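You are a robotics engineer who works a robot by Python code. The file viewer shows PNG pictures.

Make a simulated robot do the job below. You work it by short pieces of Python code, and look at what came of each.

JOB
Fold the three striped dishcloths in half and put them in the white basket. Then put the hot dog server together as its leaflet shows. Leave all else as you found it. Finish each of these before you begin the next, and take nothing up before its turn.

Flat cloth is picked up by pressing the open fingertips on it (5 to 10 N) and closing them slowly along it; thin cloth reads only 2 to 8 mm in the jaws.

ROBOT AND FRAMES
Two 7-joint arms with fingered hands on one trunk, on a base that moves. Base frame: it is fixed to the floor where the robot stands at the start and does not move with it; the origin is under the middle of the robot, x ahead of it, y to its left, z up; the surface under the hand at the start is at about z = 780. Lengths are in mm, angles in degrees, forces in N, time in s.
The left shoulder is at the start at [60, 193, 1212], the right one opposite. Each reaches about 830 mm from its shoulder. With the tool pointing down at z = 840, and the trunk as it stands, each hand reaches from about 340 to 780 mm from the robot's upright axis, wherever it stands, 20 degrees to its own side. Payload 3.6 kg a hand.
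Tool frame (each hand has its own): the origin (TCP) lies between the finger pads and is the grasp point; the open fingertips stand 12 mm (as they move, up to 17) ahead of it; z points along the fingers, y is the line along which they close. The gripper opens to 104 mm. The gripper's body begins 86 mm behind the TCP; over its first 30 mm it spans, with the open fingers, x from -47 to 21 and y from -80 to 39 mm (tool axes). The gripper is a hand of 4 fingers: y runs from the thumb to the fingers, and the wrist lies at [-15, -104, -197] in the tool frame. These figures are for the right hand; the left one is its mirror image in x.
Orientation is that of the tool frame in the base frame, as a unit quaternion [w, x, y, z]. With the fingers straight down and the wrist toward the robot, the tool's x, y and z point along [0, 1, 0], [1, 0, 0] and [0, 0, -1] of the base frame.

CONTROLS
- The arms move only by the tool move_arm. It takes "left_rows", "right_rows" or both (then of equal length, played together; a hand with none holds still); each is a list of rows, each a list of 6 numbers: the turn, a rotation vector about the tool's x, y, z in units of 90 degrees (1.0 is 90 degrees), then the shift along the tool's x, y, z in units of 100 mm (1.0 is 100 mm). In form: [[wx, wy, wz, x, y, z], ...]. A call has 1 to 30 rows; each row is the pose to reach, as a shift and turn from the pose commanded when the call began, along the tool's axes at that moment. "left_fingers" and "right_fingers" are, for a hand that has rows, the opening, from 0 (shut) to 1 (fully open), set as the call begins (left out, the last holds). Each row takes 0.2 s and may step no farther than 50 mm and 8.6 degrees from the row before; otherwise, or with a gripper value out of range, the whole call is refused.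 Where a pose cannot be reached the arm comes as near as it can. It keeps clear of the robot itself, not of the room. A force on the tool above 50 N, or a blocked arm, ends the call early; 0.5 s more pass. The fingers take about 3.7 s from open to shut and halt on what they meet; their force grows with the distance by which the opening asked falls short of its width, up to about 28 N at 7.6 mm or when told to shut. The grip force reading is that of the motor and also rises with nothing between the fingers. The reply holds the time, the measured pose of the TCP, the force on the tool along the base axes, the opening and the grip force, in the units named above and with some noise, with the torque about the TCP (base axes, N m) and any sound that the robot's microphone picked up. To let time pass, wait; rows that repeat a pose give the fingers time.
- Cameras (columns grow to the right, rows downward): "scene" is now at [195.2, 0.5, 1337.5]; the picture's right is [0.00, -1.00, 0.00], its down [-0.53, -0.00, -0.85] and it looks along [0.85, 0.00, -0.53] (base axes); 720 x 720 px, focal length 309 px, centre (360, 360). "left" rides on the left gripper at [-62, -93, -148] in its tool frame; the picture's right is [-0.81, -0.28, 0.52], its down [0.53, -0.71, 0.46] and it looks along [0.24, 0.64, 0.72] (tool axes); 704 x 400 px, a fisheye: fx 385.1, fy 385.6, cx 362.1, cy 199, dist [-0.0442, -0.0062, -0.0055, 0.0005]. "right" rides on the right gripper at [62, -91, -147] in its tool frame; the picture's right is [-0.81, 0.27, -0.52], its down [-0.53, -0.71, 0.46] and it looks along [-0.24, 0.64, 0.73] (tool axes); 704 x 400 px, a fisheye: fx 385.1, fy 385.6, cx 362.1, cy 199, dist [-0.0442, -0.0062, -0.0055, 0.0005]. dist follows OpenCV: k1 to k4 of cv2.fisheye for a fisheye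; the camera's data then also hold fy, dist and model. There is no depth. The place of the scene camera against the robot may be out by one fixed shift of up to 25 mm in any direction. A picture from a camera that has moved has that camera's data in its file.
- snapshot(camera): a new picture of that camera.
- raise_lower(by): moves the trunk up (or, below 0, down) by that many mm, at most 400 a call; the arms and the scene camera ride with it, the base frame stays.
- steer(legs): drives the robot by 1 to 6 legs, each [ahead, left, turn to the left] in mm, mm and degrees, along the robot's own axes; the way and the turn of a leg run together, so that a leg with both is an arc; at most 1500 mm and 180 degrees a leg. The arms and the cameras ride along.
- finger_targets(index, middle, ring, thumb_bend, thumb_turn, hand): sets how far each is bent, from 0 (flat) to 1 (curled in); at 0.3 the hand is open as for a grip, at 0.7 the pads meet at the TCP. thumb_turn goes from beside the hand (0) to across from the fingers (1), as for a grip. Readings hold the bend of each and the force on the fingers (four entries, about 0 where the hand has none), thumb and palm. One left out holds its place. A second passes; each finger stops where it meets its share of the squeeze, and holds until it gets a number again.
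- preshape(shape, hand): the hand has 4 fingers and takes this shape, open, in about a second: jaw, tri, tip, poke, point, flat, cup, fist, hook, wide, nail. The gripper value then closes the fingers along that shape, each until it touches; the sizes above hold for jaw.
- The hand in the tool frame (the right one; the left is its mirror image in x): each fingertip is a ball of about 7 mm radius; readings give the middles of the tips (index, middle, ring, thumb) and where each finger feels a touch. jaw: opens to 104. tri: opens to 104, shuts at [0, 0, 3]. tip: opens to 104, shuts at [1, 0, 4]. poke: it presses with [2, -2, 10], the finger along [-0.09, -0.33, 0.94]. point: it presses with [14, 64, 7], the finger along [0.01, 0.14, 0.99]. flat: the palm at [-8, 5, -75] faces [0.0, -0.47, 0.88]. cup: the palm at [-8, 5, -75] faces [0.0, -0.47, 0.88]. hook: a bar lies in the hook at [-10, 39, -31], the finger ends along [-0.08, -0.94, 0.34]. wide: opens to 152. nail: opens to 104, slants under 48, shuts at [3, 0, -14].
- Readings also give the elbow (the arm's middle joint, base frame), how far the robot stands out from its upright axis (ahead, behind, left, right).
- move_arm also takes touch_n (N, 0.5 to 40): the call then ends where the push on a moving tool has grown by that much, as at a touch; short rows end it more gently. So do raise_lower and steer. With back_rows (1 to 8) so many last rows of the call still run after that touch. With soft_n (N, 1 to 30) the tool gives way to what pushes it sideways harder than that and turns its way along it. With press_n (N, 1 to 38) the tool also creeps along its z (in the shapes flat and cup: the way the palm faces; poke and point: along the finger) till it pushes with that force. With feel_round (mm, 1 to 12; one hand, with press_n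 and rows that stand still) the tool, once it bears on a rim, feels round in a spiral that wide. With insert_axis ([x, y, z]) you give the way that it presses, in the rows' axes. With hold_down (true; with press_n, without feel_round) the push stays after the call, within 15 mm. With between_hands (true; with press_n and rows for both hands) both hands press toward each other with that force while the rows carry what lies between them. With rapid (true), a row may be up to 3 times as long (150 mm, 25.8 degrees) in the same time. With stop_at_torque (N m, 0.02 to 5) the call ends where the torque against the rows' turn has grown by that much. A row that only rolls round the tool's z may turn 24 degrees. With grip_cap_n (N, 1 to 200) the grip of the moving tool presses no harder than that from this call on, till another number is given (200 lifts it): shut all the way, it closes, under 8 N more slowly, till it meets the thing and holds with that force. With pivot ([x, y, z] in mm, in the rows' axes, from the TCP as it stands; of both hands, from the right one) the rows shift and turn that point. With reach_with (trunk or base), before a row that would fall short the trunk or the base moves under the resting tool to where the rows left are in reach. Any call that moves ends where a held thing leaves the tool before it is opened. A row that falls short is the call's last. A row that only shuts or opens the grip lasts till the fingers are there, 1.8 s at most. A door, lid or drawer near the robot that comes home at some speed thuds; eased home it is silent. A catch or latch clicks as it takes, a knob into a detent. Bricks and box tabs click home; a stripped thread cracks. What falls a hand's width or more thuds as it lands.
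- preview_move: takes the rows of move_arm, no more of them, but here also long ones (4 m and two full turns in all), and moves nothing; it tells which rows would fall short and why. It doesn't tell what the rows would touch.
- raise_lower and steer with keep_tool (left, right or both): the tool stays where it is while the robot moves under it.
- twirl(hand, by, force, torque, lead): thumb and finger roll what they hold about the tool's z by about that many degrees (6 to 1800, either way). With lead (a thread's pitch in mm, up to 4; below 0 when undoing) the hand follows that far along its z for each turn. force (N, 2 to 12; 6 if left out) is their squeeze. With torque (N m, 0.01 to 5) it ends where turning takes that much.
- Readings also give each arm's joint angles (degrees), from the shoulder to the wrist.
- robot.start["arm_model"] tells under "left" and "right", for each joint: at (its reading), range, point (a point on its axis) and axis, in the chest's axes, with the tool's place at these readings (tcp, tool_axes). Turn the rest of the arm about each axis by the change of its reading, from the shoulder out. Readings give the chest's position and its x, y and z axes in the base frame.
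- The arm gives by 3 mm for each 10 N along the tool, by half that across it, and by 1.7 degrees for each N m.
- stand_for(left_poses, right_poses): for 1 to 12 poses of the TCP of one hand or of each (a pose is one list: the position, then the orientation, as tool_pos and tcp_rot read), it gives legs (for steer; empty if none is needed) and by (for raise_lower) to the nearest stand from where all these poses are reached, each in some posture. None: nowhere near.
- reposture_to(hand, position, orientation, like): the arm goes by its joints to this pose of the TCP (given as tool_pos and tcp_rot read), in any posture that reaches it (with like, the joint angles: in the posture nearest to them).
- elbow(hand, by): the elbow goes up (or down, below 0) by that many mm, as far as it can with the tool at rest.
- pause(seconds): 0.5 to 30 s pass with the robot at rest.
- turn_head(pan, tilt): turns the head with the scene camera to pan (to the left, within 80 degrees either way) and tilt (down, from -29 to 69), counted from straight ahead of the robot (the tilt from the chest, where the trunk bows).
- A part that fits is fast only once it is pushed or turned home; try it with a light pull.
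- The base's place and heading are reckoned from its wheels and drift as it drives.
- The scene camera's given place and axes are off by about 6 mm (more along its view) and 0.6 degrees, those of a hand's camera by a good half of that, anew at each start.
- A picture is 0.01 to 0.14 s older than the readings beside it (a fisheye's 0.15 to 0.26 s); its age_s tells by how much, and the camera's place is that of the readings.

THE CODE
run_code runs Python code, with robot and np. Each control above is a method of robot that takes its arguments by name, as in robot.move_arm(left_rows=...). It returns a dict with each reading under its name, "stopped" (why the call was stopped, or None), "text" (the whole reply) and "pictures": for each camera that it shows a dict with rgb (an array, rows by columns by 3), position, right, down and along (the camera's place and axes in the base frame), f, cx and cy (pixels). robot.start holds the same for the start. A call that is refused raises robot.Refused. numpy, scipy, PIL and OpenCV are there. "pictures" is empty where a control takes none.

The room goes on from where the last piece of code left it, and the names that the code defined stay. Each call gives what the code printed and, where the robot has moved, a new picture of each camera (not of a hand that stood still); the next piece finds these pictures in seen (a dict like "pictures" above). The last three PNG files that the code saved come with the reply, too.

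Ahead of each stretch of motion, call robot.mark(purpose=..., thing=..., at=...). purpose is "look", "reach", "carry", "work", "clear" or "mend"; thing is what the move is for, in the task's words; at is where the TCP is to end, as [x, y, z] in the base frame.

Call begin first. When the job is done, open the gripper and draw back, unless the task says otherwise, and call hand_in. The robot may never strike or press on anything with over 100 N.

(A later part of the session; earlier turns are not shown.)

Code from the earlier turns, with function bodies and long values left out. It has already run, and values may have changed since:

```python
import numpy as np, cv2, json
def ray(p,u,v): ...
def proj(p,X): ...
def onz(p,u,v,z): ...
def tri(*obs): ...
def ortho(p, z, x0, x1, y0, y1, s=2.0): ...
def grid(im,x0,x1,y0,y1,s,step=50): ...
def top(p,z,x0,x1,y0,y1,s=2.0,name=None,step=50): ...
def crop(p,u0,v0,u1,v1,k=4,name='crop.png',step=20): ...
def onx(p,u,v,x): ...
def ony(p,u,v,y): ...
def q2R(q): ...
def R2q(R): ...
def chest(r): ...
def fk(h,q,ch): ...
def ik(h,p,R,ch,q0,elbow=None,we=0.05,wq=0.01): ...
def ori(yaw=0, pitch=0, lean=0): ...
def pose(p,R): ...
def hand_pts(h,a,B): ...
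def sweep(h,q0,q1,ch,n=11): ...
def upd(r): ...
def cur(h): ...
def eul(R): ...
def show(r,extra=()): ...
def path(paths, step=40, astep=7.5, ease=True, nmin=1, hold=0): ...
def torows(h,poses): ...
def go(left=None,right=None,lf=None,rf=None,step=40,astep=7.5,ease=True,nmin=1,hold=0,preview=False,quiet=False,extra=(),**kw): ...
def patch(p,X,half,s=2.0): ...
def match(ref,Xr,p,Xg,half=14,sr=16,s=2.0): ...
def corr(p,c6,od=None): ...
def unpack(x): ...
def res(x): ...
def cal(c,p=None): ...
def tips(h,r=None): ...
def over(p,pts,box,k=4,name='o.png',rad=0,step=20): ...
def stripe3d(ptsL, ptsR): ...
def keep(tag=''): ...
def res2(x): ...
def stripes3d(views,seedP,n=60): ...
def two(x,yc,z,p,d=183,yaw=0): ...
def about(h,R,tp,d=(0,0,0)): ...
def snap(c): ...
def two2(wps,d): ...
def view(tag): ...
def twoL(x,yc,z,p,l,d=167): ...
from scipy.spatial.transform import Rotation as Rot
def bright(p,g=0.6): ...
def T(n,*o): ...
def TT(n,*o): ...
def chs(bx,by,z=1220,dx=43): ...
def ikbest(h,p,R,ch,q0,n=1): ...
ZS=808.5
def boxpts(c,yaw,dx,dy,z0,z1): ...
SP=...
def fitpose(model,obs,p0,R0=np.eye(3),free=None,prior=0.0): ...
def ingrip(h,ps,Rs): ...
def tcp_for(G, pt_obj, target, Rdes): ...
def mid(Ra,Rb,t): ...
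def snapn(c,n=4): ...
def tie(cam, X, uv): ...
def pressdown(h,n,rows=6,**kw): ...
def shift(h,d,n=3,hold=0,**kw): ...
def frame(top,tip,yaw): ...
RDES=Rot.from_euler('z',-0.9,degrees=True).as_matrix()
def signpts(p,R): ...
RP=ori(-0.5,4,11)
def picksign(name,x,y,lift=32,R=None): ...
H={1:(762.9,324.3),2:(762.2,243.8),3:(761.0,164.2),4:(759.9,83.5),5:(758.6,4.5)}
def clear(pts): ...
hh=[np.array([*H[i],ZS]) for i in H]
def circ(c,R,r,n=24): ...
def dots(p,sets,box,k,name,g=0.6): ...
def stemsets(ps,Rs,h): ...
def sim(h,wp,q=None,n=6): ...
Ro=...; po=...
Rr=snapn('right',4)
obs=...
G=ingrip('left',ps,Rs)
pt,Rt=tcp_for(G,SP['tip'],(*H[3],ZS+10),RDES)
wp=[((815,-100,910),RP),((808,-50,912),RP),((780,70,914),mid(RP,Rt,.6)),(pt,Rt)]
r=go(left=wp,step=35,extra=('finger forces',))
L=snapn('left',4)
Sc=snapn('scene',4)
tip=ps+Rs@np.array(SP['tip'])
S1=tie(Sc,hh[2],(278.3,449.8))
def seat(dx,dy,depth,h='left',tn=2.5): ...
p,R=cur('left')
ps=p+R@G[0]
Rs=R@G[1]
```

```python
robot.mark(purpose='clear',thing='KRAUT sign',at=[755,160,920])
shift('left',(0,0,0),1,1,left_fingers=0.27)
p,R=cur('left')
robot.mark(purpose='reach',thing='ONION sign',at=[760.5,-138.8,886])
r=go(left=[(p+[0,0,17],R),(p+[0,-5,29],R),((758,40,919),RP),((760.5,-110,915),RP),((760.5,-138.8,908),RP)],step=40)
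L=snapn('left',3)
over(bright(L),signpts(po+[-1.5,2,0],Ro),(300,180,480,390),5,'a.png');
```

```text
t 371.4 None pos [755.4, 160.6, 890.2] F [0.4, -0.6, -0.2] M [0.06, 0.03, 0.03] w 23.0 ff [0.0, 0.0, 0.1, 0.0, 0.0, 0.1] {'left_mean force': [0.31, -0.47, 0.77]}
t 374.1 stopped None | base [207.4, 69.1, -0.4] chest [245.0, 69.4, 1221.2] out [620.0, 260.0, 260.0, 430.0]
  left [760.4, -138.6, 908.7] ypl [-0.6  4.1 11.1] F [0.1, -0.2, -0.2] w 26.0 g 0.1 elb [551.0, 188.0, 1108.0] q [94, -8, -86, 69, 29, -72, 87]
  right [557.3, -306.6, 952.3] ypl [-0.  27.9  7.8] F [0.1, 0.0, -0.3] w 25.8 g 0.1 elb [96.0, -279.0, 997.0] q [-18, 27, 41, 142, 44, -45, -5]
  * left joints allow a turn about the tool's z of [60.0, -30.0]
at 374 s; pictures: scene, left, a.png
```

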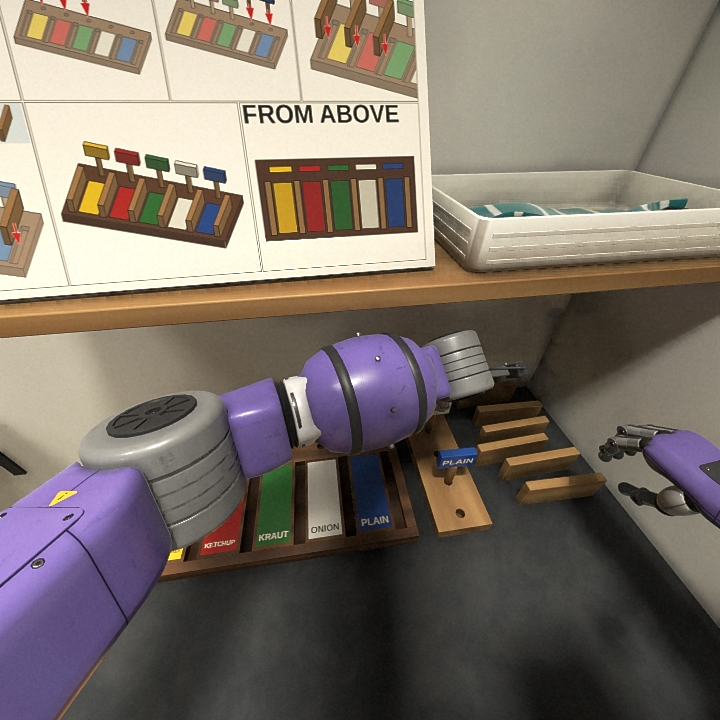

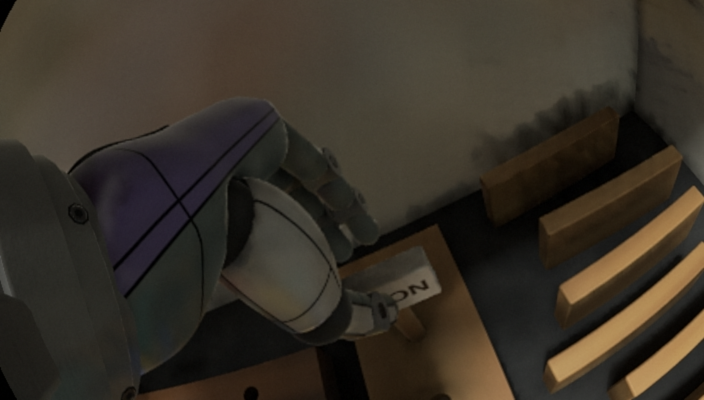

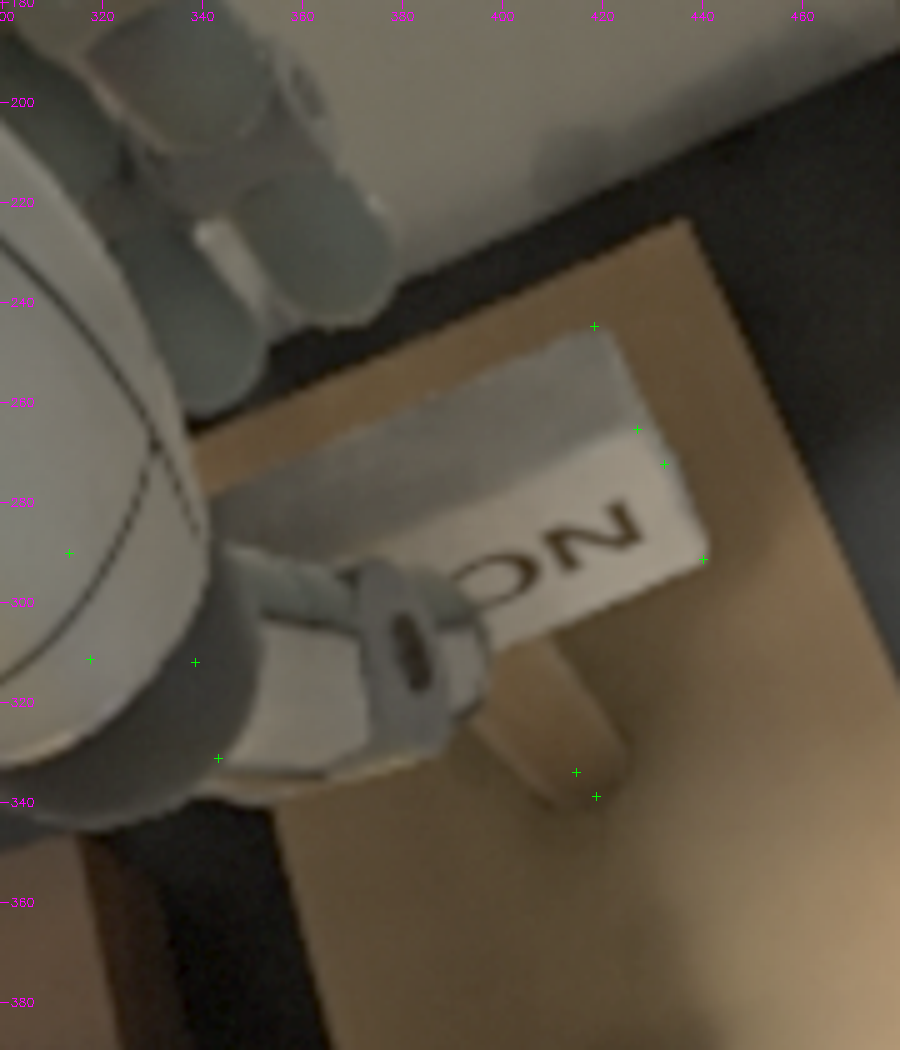

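```python
picksign('ONION',760,-139.5,lift=25)
L=snapn('left',4);Rr=snapn('right',4)
p,R=cur('left');ps=p+R@G[0];Rs=R@G[1]
over(bright(L),signpts(ps,Rs),(330,190,460,360),6,'a.png')
over(bright(Rr),signpts(ps,Rs),(140,10,250,130),8,'b.png');
```

```text
None [0.4, -0.5, 0.2] [760.2, -138.9, 885.8]
[0.6, -0.6, 0.3] [6.4, 5.3, 0.1, 0.0, 11.5, 0.0] [[-7.9, 10.4, 2.4], [10.2, 8.6, 2.1], None, [-2.9, -3.7, 2.2]]
t 377.2 stopped None | base [207.4, 69.1, -0.4] chest [245.0, 69.4, 1221.2] out [610.0, 260.0, 260.0, 430.0]
  left [759.8, -139.3, 910.8] ypl [-0.3  4.1 10.9] F [-0.1, -0.1, -0.2] w 10.1 g 11.6 elb [550.0, 186.0, 1106.0] q [93, -8, -85, 69, 28, -73, 87]
      finger forces [6.2, 5.2, 0.1, 0.0, 11.4, 0.1]
      touch [[-8.4, 11.3, 3.0], [9.8, 8.7, 2.7], None, [-1.6, -4.1, 2.3]]
  right [557.3, -306.6, 952.2] ypl [-0.  27.9  7.8] F [0.1, 0.1, -0.4] w 25.8 g 0.0 elb [96.0, -279.0, 997.0] q [-18, 27, 41, 142, 44, -45, -5]
      finger forces [0.0, 0.0, 0.1, 0.1, 0.1, 0.0]
      touch None
  * left_touch [[-8.4, 11.3, 3.0], [9.8, 8.7, 2.7], None, [-1.6, -4.1, 2.3]]
  * left joints allow a turn about the tool's z of [60.0, -30.0]
at 377 s; pictures: scene, left, a.png, b.png
```

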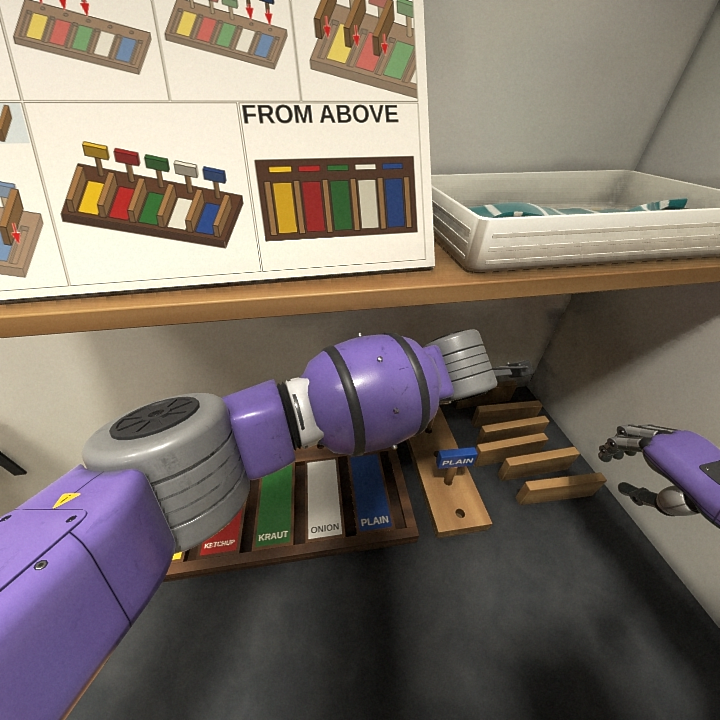

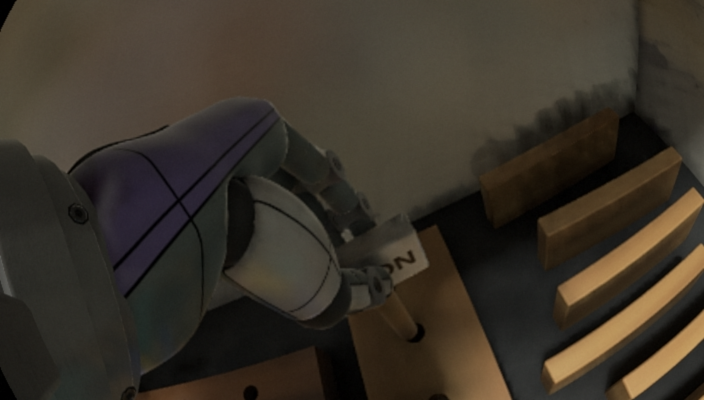

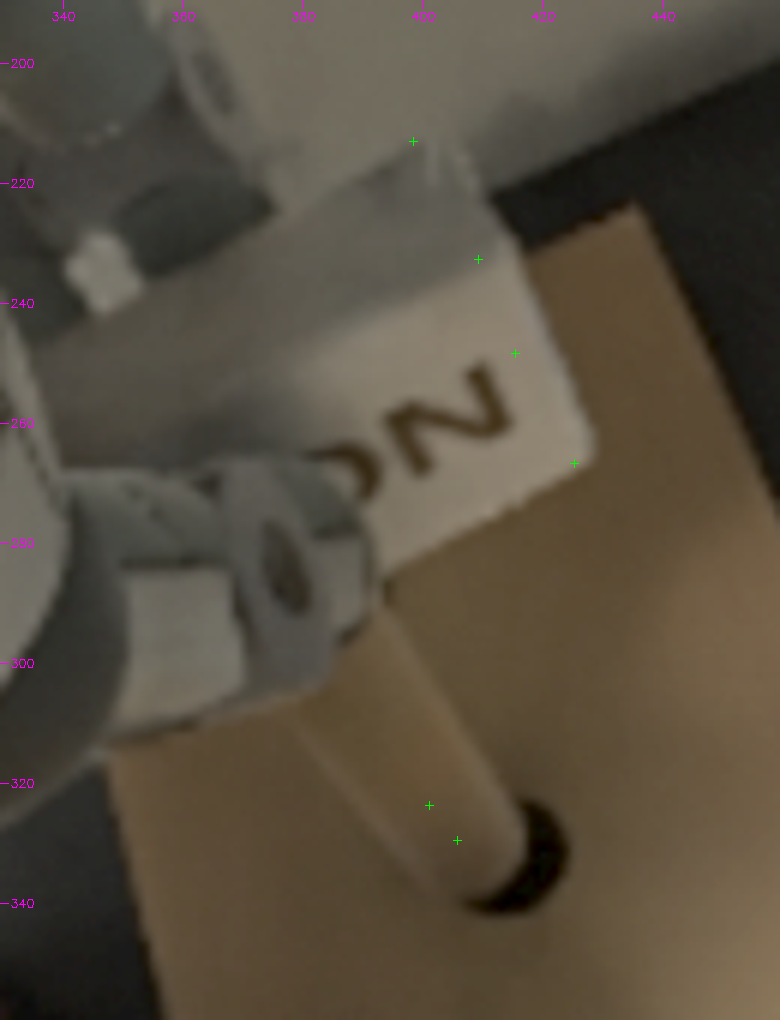

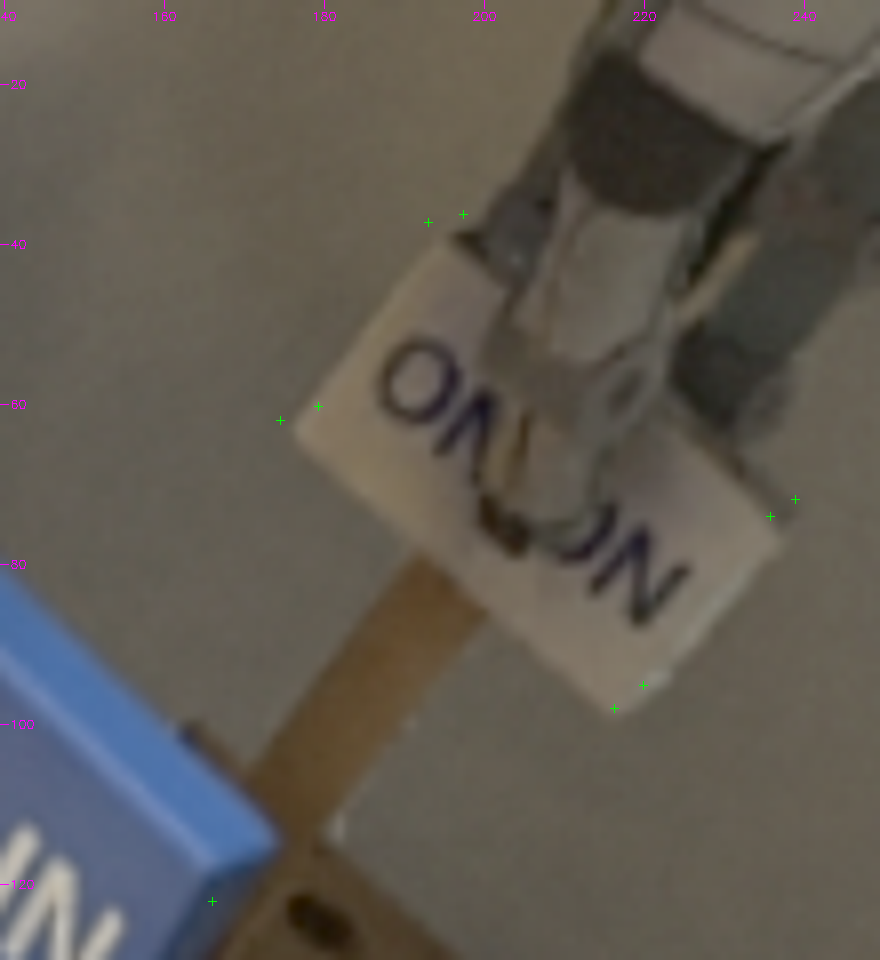

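```python
obs=[(L,'tfr',415,231),(L,'tbr',403.5,211.5),(L,'bfr',429.5,265),(L,'tip',408,330.5),(Rr,'tfr',237.5,76.5),(Rr,'bfr',217,99.5),(Rr,'bfl',175.8,63.2),(Rr,'tfl',195,39)]
ps,Rs,_=fitpose(SP,obs,ps)
G=ingrip('left',ps,Rs);print(G[0],ps+Rs@SP['tip'])
pt,Rt=tcp_for(G,SP['tip'],(*H[4],ZS+8),RDES);print(pt,eul(Rt))
wp=[((758,-40,914),mid(RP,Rt,.5)),((pt[0],pt[1]-15,914),Rt),(pt,Rt)]
assert np.abs(eul(Rt)-eul(RP)).max()<8
robot.mark(purpose='carry',thing='ONION sign',at=list(np.round(pt)))
r=go(left=wp,step=35,extra=('finger forces',))
L=snapn('left',4);Sc=snapn('scene',4)
p,R=cur('left');ps=p+R@G[0];Rs=R@G[1];tip=ps+Rs@np.array(SP['tip']);print(tip)
S1=tie(Sc,hh[3],(319.7,444.7))
dots(L,stemsets(ps,Rs,hh[3]),(370,285,440,355),12,'a.png')
dots(S1,stemsets(ps,Rs,hh[3]),(295,410,345,460),16,'b.png');print(proj(L,tip),proj(L,hh[3]),proj(S1,tip))
```

```text
pos [ 764.6 -138.9  921.5] yaw,pitch,roll [6.  0.9 2.3] extra [] res [-0.1, -0.4, 0.0, 0.0, 0.1, 0.5, -0.2, -0.1, -0.1, -0.2, 0.5, 0.5, -0.0, 0.2, -0.3, -0.2]
[ -1.6   5.5 -10.3] [ 762.4 -134.9  816.6]
[755.3  83.2 910.7] [-7.5  5.3 13. ]
t 379.2 stopped None | base [207.4, 69.1, -0.4] chest [245.0, 69.3, 1221.3] out [610.0, 260.0, 410.0, 440.0]
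  left [754.5, 83.0, 911.2] ypl [-7.4  5.3 13.1] F [0.3, -0.1, -0.4] w 10.1 g 11.5 elb [518.0, 417.0, 1112.0] q [92, 36, -84, 106, 34, -61, 79]
      finger forces [6.1, 5.3, 0.0, 0.0, 11.3, 0.0]
  right [557.2, -306.7, 952.3] ypl [-0.  27.9  7.8] F [-0.1, -0.1, -0.4] w 25.8 g 0.1 elb [96.0, -279.0, 997.0] q [-18, 27, 41, 142, 44, -45, -5]
      finger forces [0.1, 0.0, 0.0, 0.0, 0.0, 0.1]
  * left_touch [[-7.8, 10.7, 2.6], [9.6, 9.1, 1.4], None, [-2.1, -3.9, 1.7]]
  * left joints allow a turn about the tool's z of [40.0, -140.0]
[759.2  83.2 817. ]
[407.8 330.4] [410.  333.8] [319.5 442.4]
at 379 s; pictures: scene, left, a.png, b.png
```

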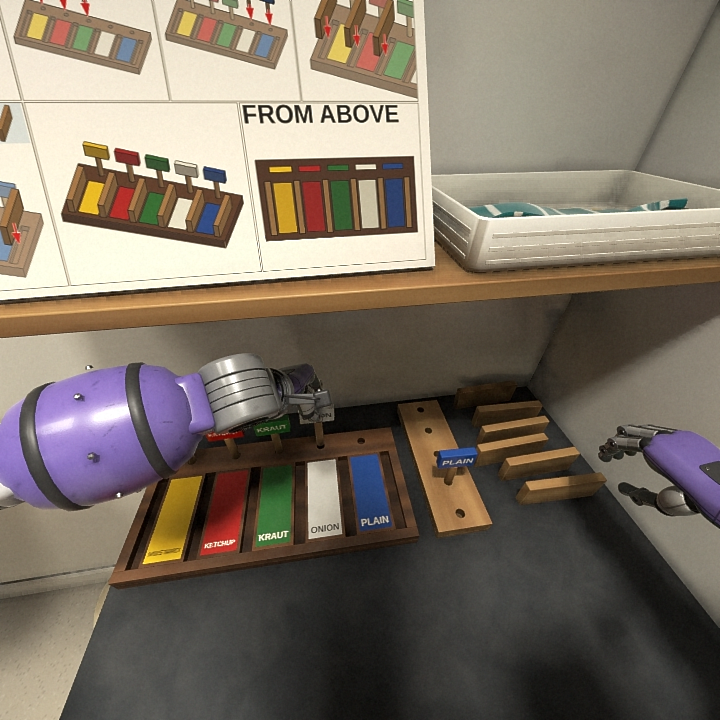

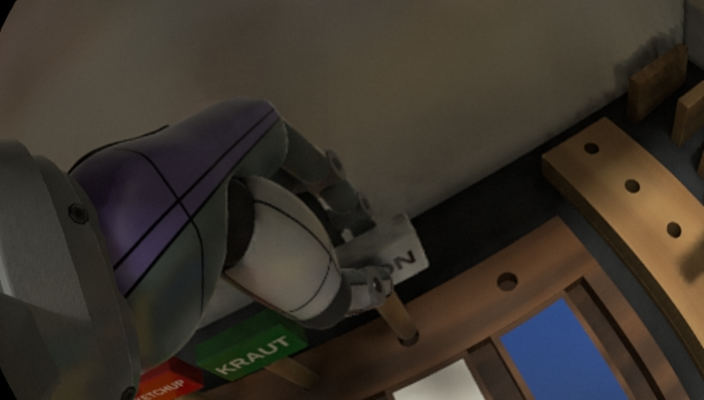

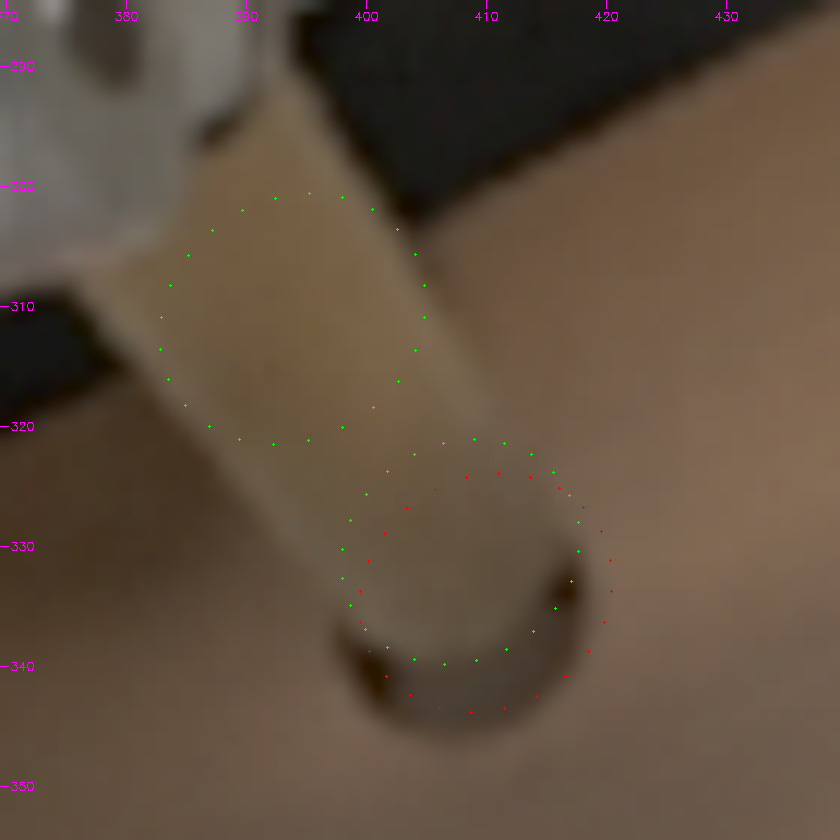

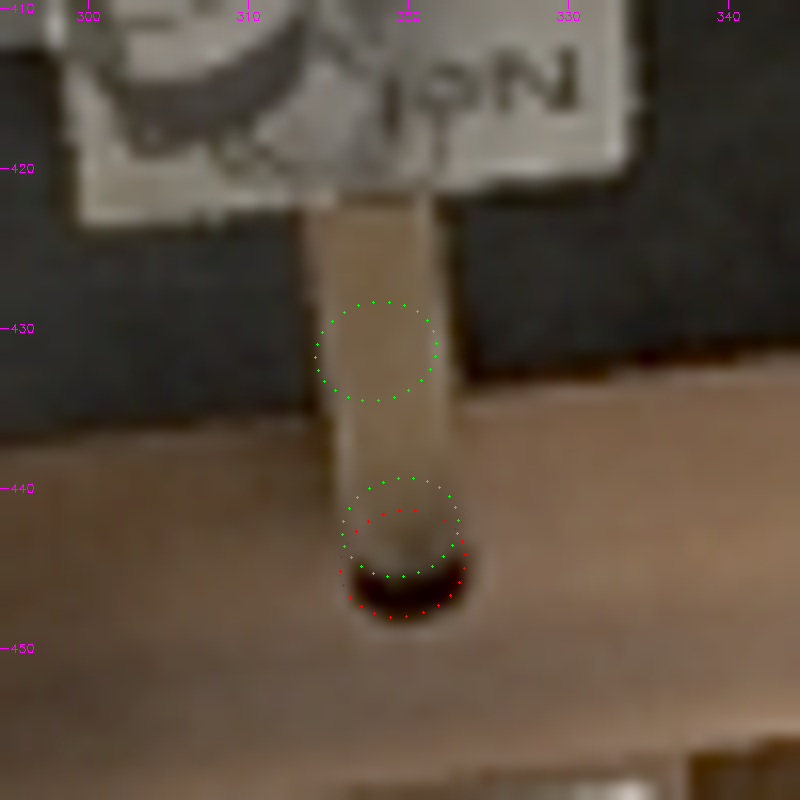

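```python
h=onz(L,408,336,ZS);S1=tie(Sc,h,(320.0,445.0))
tp=T('tip',(L,406.6,330),(S1,319.1,442.4));t1=onz(L,406.6,330,tip[2]);t2=onz(S1,319.1,442.4,tip[2]);print(h,t1,t2)
d=h-(0.7*t1+0.3*t2);print(d)
assert np.abs(d[:2]).max()<3
robot.mark(purpose='carry',thing='ONION sign',at=[754,83,890])
seat(d[0],d[1],23.5)
p,R=cur('left');ps=p+R@G[0];Rs=R@G[1];print(ps+Rs@np.array(SP['tip']),Rot.from_matrix(Rs).as_euler('ZYX',degrees=True))
```

```text
tip [762.1  85.4 812.7] [1.3 1.3]
[759.1  85.4 808.5] [759.9  83.8 817. ] [759.4  86.4 817. ]
[-0.7  0.8 -8.5]
stopped in row 6 (left hand): the force on the tool changed by as much as was asked; the commanded pose now lies on the row's line, as far along as the tool got [754.6, 83.4, 890.8] [0.0, -0.3, 1.0] [0.04, 0.02, 0.02] [6.3, 5.4, 0.0, 0.0, 11.8, 0.0] None
[759.1  83.7 796.6] [-0.8  0.1  0. ]
at 381 s; pictures: scene, left
```

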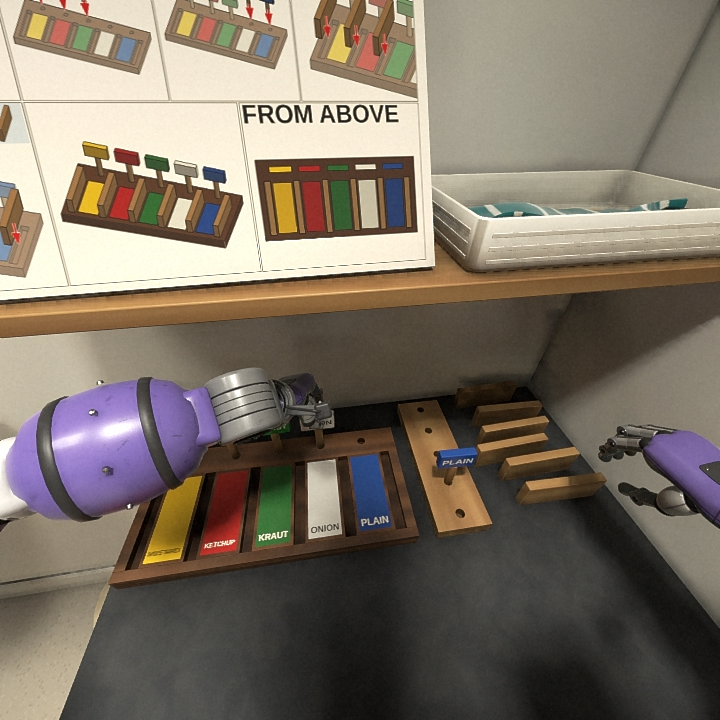

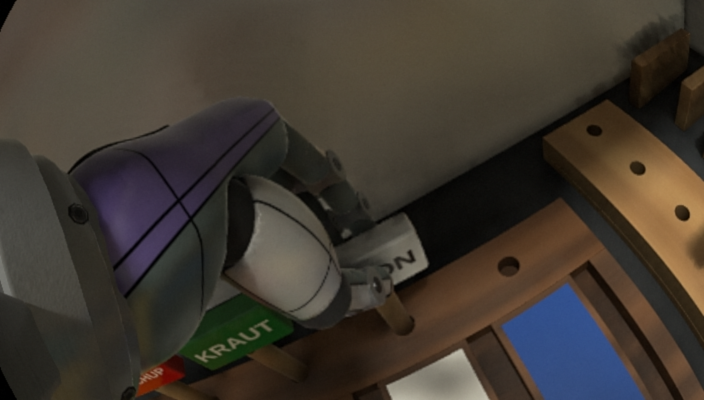

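```python
robot.mark(purpose='clear',thing='ONION sign',at=[755,83,920])
shift('left',(0,0,0),1,1,left_fingers=0.27)
p,R=cur('left')
robot.mark(purpose='reach',thing='PLAIN sign',at=[650,-138.6,886])
r=go(left=[(p+[0,0,17],R),(p+[-1,-5,30],R),((715,-10,921),RP),((657,-118,918),RP),((650,-138.6,909),RP)],step=40)
L=snapn('left',3)
over(bright(L),signpts(np.array([652,-136.3,897]),Ro),(300,180,480,390),5,'a.png');
```

```text
t 382.0 None pos [754.6, 83.5, 890.4] F [0.0, -0.3, 0.3] M [0.05, 0.01, 0.03] w 21.3 ff [0.0, 0.1, 0.0, 0.0, 0.0, 0.0] {'left_mean force': [0.07, -0.41, 1.04]}
t 384.2 stopped None | base [207.4, 69.1, -0.4] chest [244.8, 69.2, 1221.6] out [500.0, 260.0, 260.0, 440.0]
  left [649.8, -138.9, 909.4] ypl [-0.5  4.3 10.7] F [0.3, 0.1, 0.5] w 27.7 g 0.1 elb [544.0, 202.0, 1083.0] q [89, -5, -89, 93, 23, -90, 100]
  right [557.3, -306.8, 952.2] ypl [-0.  27.9  7.8] F [0.0, 0.2, -0.2] w 25.8 g 0.0 elb [96.0, -279.0, 997.0] q [-18, 27, 41, 142, 44, -45, -5]
  * left joints allow a turn about the tool's z of [80.0, -50.0]
at 384 s; pictures: scene, left, a.png
```

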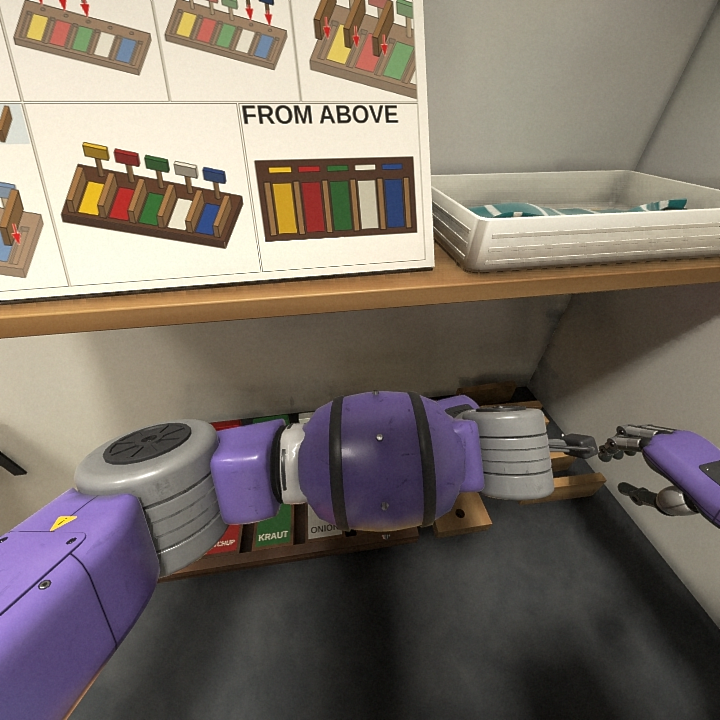

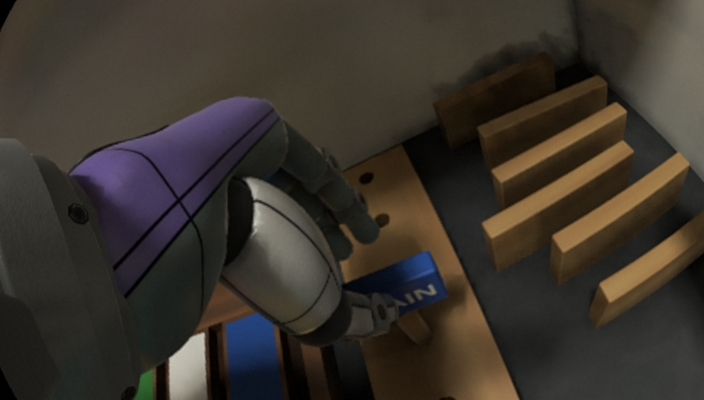

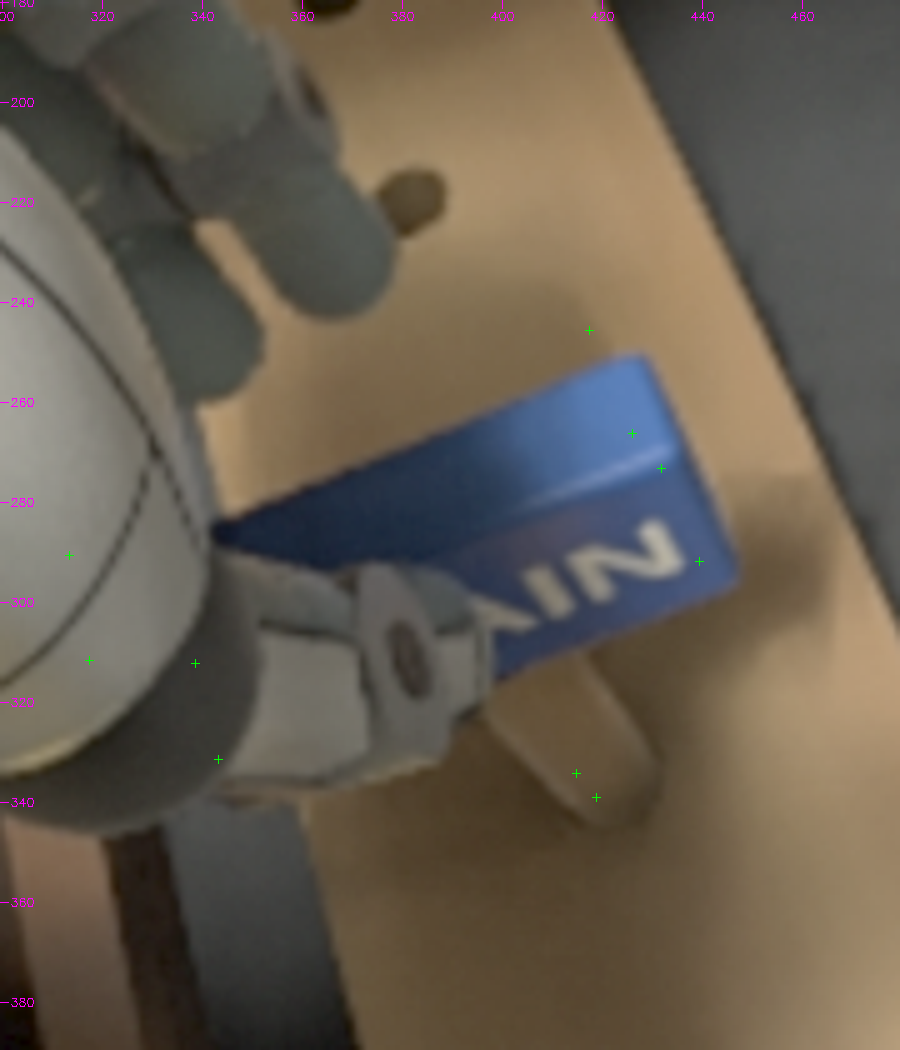

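```python
LD1=snapn('left',6)
d=onz(L,432.5,259.3,897)-np.array([652,-166.3,897]);print(d,onz(L,421,336,805.5))
x,y=650+d[0],-138.3+d[1]
picksign('PLAIN',round(x,1),round(y,1),lift=25)
L=snapn('left',4);Rr=snapn('right',4)
p,R=cur('left');ps=p+R@G[0];Rs=R@G[1]
over(bright(L),signpts(ps,Rs),(330,190,460,360),6,'a.png')
over(bright(Rr),signpts(ps,Rs),(80,20,210,190),6,'b.png');
```

```text
[-4.8 -4.2  0. ] [ 649.  -140.3  805.5]
None [0.1, 0.2, -0.2] [644.8, -142.7, 885.9]
[-0.1, -0.1, -0.1] [6.9, 5.3, 0.0, 0.0, 12.1, 0.0] [[-7.0, 9.7, 2.8], [11.0, 8.4, 1.2], None, [-1.9, -5.2, 2.1]]
t 387.4 stopped None | base [207.4, 69.1, -0.4] chest [245.1, 69.3, 1220.7] out [500.0, 260.0, 260.0, 440.0]
  left [645.2, -142.2, 911.1] ypl [-0.4  3.8 10.9] F [0.5, -0.2, 0.0] w 9.8 g 12.3 elb [544.0, 198.0, 1083.0] q [89, -6, -89, 93, 24, -90, 100]
      finger forces [6.8, 5.3, 0.0, 0.0, 12.3, 0.1]
      touch [[-8.5, 9.6, 3.0], [10.4, 8.3, 0.9], None, [-1.7, -4.6, 1.7]]
  right [557.2, -306.8, 952.3] ypl [-0.1 27.9  7.8] F [0.0, 0.2, 0.0] w 25.8 g 0.0 elb [96.0, -279.0, 997.0] q [-18, 27, 41, 142, 44, -45, -5]
      finger forces [0.0, 0.1, 0.0, 0.0, 0.1, 0.0]
      touch None
  * left_touch [[-8.5, 9.6, 3.0], [10.4, 8.3, 0.9], None, [-1.7, -4.6, 1.7]]
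  * left joints allow a turn about the tool's z of [80.0, -50.0]
at 387 s; pictures: scene, left, a.png, b.png
```

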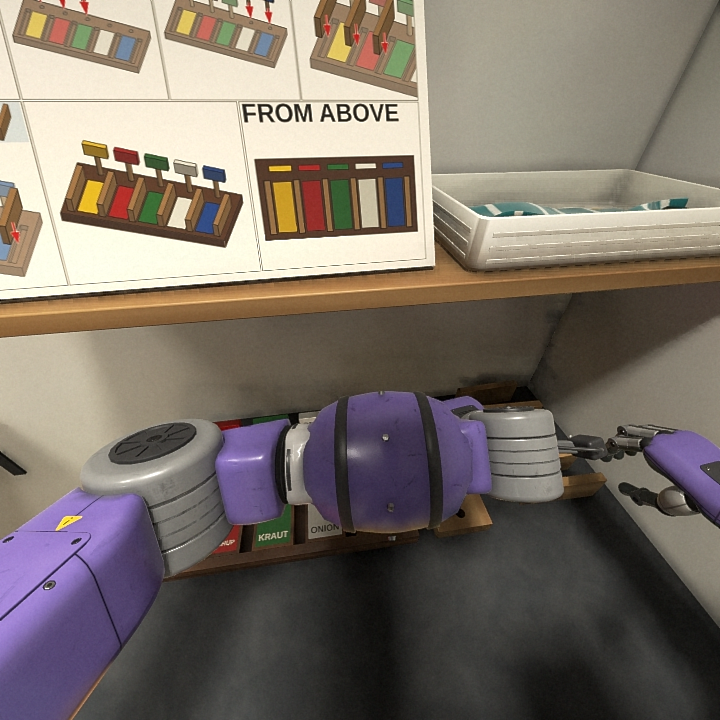

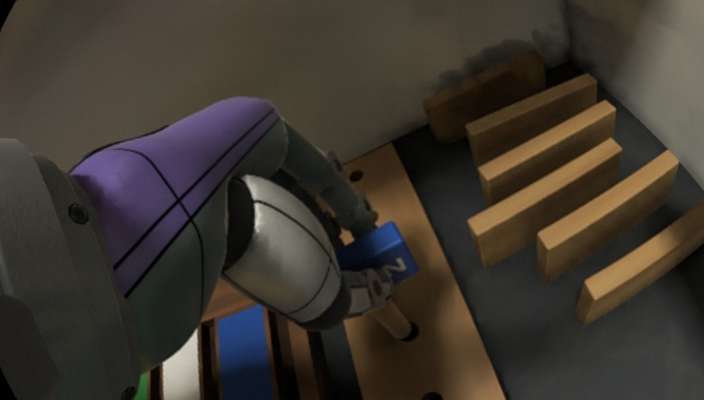

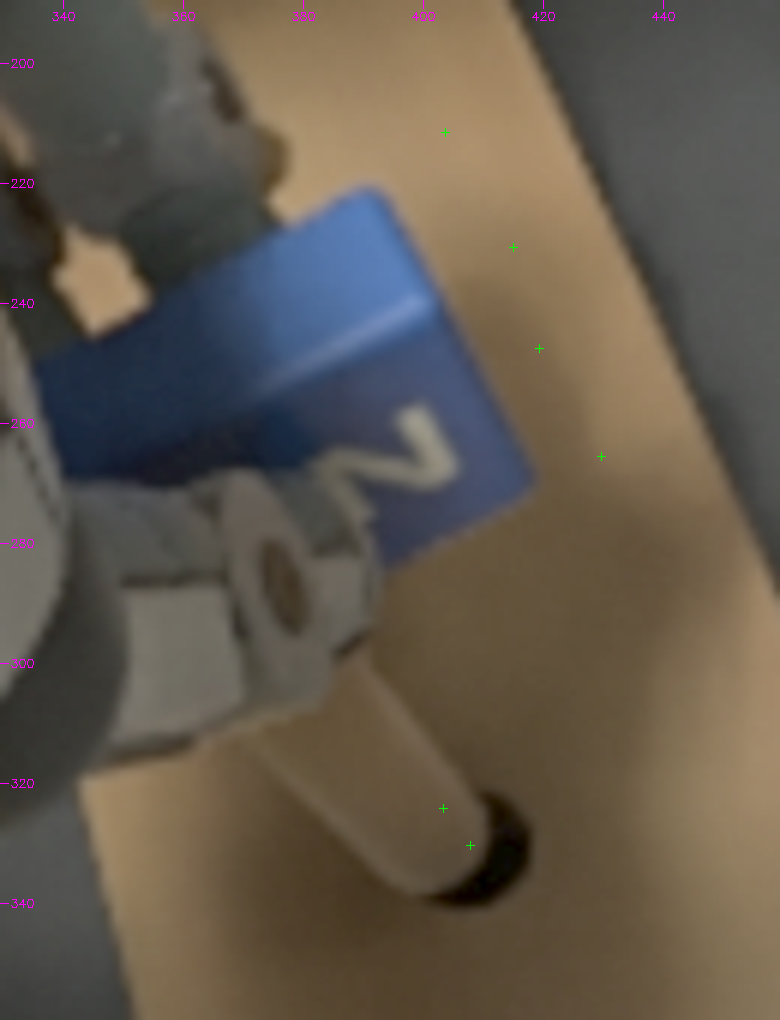

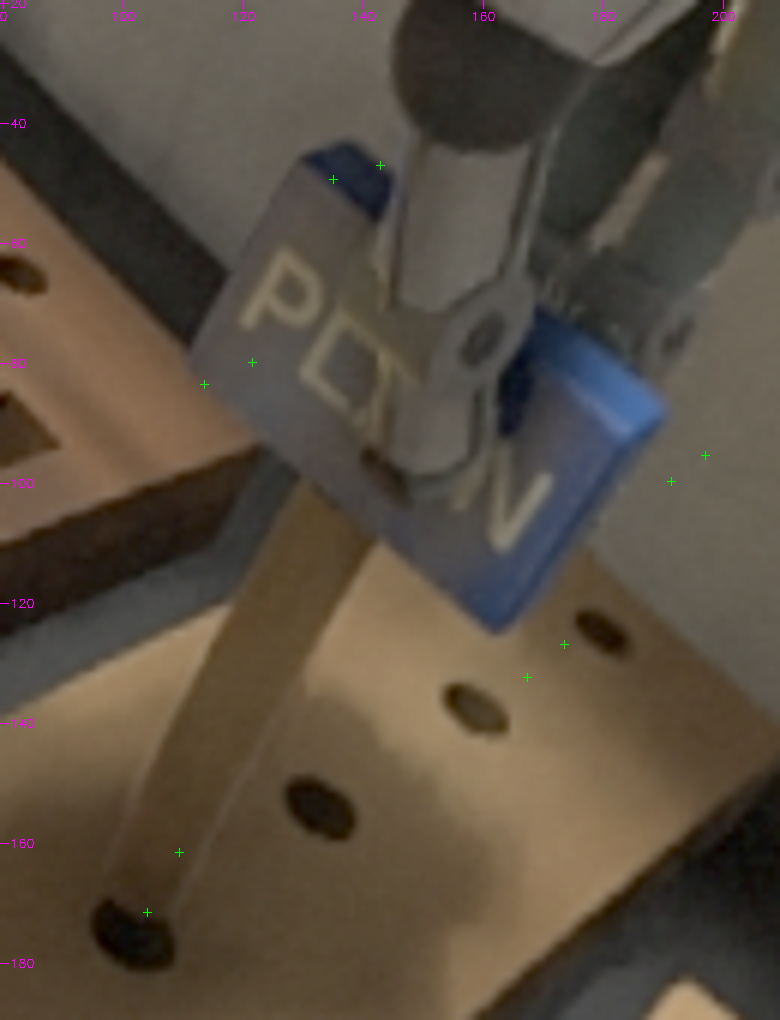

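```python
obs=[(L,'tfr',402.5,239.5),(L,'tbr',392.5,219),(L,'bfr',419.5,270.5),(L,'tip',401,329.5),(Rr,'tfr',183,94),(Rr,'tbr',191,88),(Rr,'bfr',162,125.5),(Rr,'bfl',110,79.5),(Rr,'tfl',129.5,45.5),(Rr,'tbl',137.5,42.5),(Rr,'tip',102.5,168)]
ps,Rs,_=fitpose(SP,obs,ps)
G=ingrip('left',ps,Rs);print(G[0],ps+Rs@SP['tip'])
pt,Rt=tcp_for(G,SP['tip'],(*H[5],ZS+8),RDES);print(pt,eul(Rt))
LD2=L;RD1=Rr
```

```text
pos [ 649.1 -135.1  922.2] yaw,pitch,roll [ 3.5 -0.5  0.7] extra [] res [-0.3, -0.0, -0.4, -0.2, -0.1, 0.7, 0.4, -0.2, 1.2, -0.7, 0.1, 1.3, -0.1, 1.2, -0.7, -0.0, -0.4, -0.6, 0.2, 0.2, 0.3, -0.8]
[  4.9   4.6 -11.9] [ 650.  -133.8  817.2]
[754.1  -2.4 910.5] [-4.8  3.3 11.6]
at 387 s; pictures: none, as the robot has not moved
```

```python
wp=[((695,-75,914),mid(RP,Rt,.5)),((pt[0]-10,pt[1]-13,914),Rt),(pt,Rt)]
robot.mark(purpose='carry',thing='PLAIN sign',at=list(np.round(pt)))
r=go(left=wp,step=35,extra=('finger forces',))
L=snapn('left',4);Sc=snapn('scene',4);Rr=snapn('right',4)
p,R=cur('left');ps=p+R@G[0];Rs=R@G[1];tip=ps+Rs@np.array(SP['tip']);print(tip)
S1=tie(Sc,hh[4],(360.6,440.3))
dots(L,stemsets(ps,Rs,hh[4]),(365,285,435,355),12,'a.png')
dots(S1,stemsets(ps,Rs,hh[4]),(335,405,385,455),16,'b.png');dots(Rr,stemsets(ps,Rs,hh[4]),(55,30,115,85),14,'c.png');print(proj(L,tip),proj(L,hh[4]),proj(S1,tip),proj(Rr,tip),proj(Rr,hh[4]))
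```

```text
t 389.2 stopped None | base [207.4, 69.1, -0.4] chest [244.9, 69.3, 1221.6] out [610.0, 260.0, 330.0, 430.0]
  left [754.3, -2.5, 910.8] ypl [-5.   3.7 11.5] F [-0.2, -0.3, -0.1] w 9.8 g 12.4 elb [550.0, 334.0, 1104.0] q [92, 19, -85, 96, 32, -70, 83]
      finger forces [6.8, 5.4, 0.0, 0.0, 12.3, 0.0]
  right [557.3, -306.7, 952.2] ypl [-0.  27.9  7.8] F [-0.3, -0.1, -0.2] w 25.8 g 0.1 elb [96.0, -279.0, 997.0] q [-18, 27, 40, 142, 44, -45, -5]
      finger forces [0.0, 0.1, 0.0, 0.0, 0.0, 0.1]
  * left_touch [[-8.2, 10.1, 2.8], [11.4, 8.3, 0.7], None, [-1.9, -5.0, 1.8]]
  * left joints allow a turn about the tool's z of [50.0, -110.0]
[759.5   4.6 816.8]
[401.2 329.1] [405.  333.7] [360.5 437.4] [85.2 60.2] [82.  66.1]
at 389 s; pictures: scene, left, a.png, b.png, c.png
```

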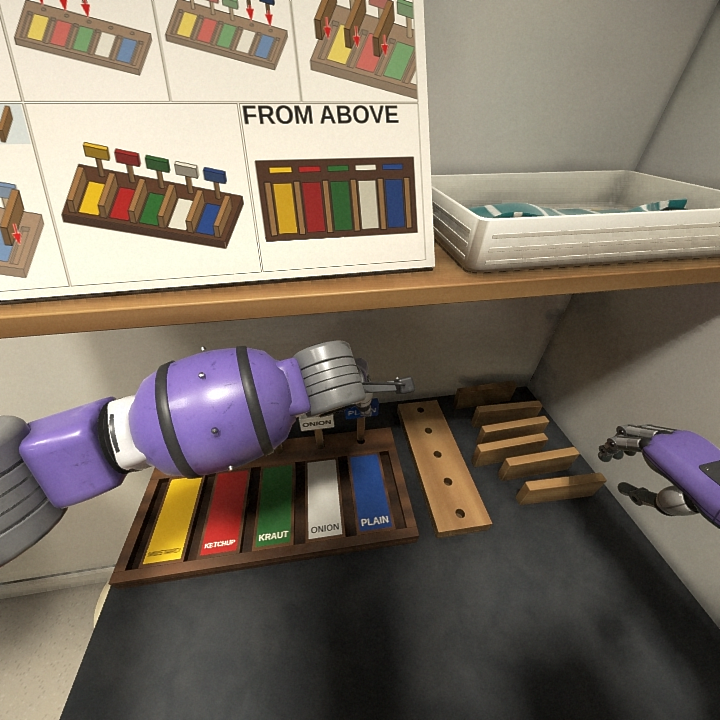

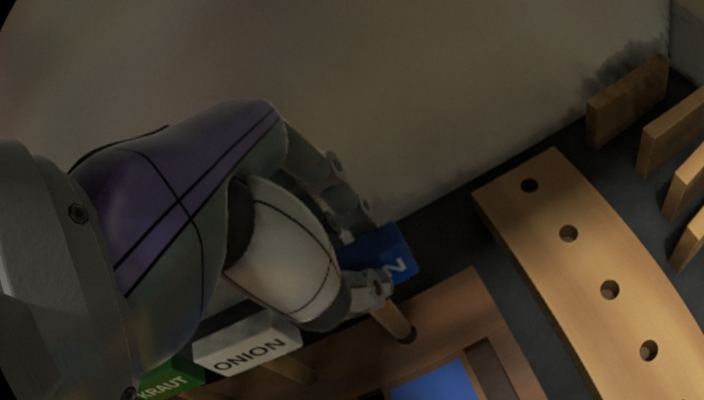

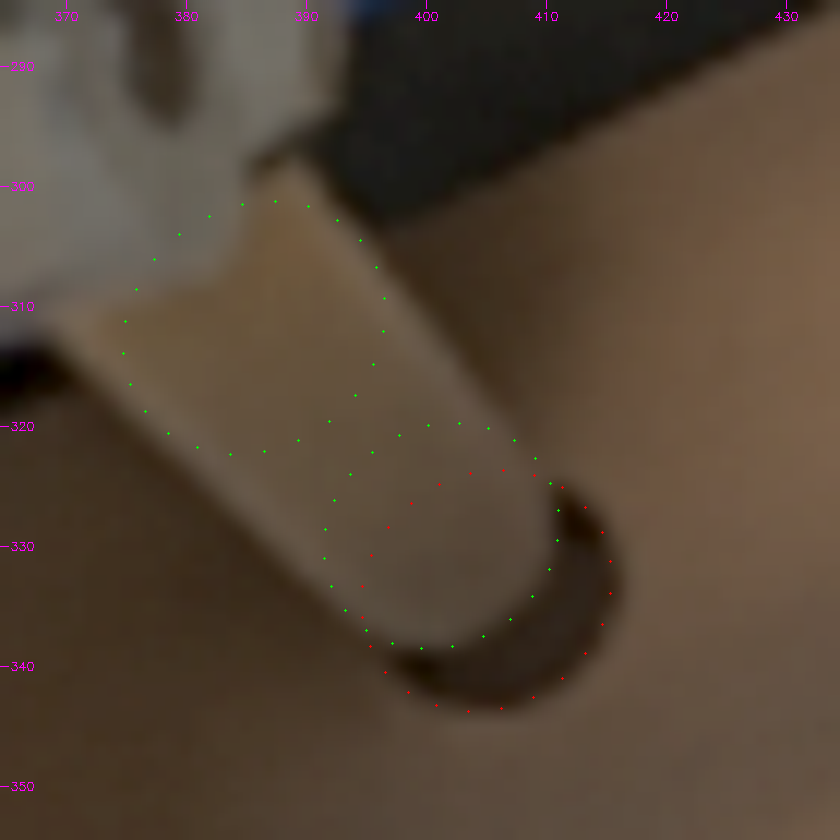

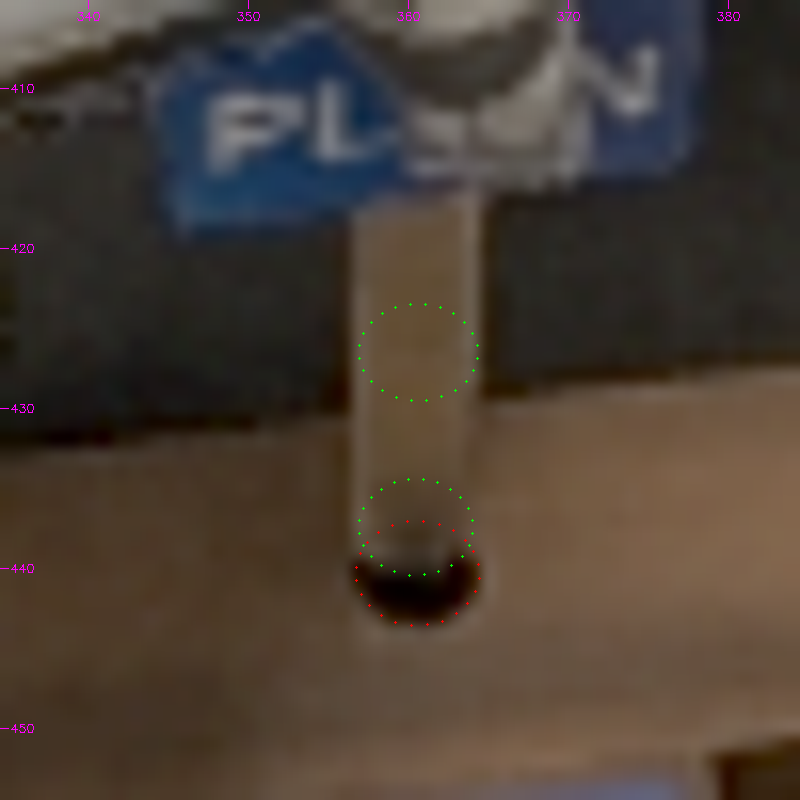

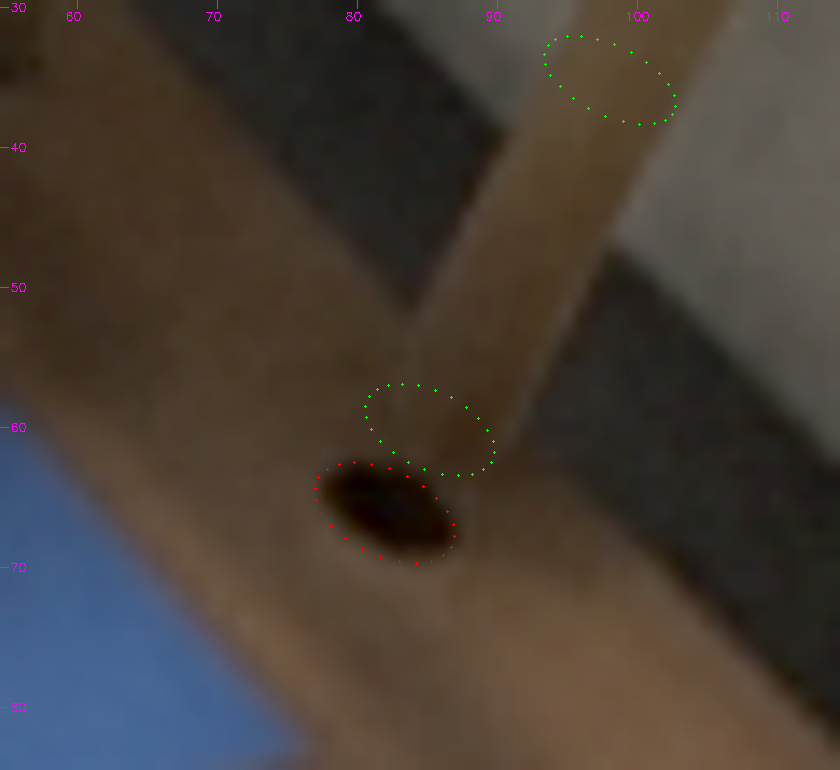

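```python
robot.mark(purpose='carry',thing='PLAIN sign',at=[753.3,-3,890])
seat(-1.1,-0.4,23.5)
p,R=cur('left');ps=p+R@G[0];Rs=R@G[1];print(ps+Rs@np.array(SP['tip']),Rot.from_matrix(Rs).as_euler('ZYX',degrees=True))
```

```text
stopped in row 6 (left hand): the force on the tool changed by as much as was asked; the commanded pose now lies on the row's line, as far along as the tool got [753.0, -3.6, 890.7] [0.4, -0.4, 0.8] [0.06, 0.05, 0.01] [7.3, 5.6, 0.0, 0.0, 12.9, 0.1] None
[758.1   3.6 796.7] [-1.1 -0.3  0.2]
at 391 s; pictures: scene, left
```

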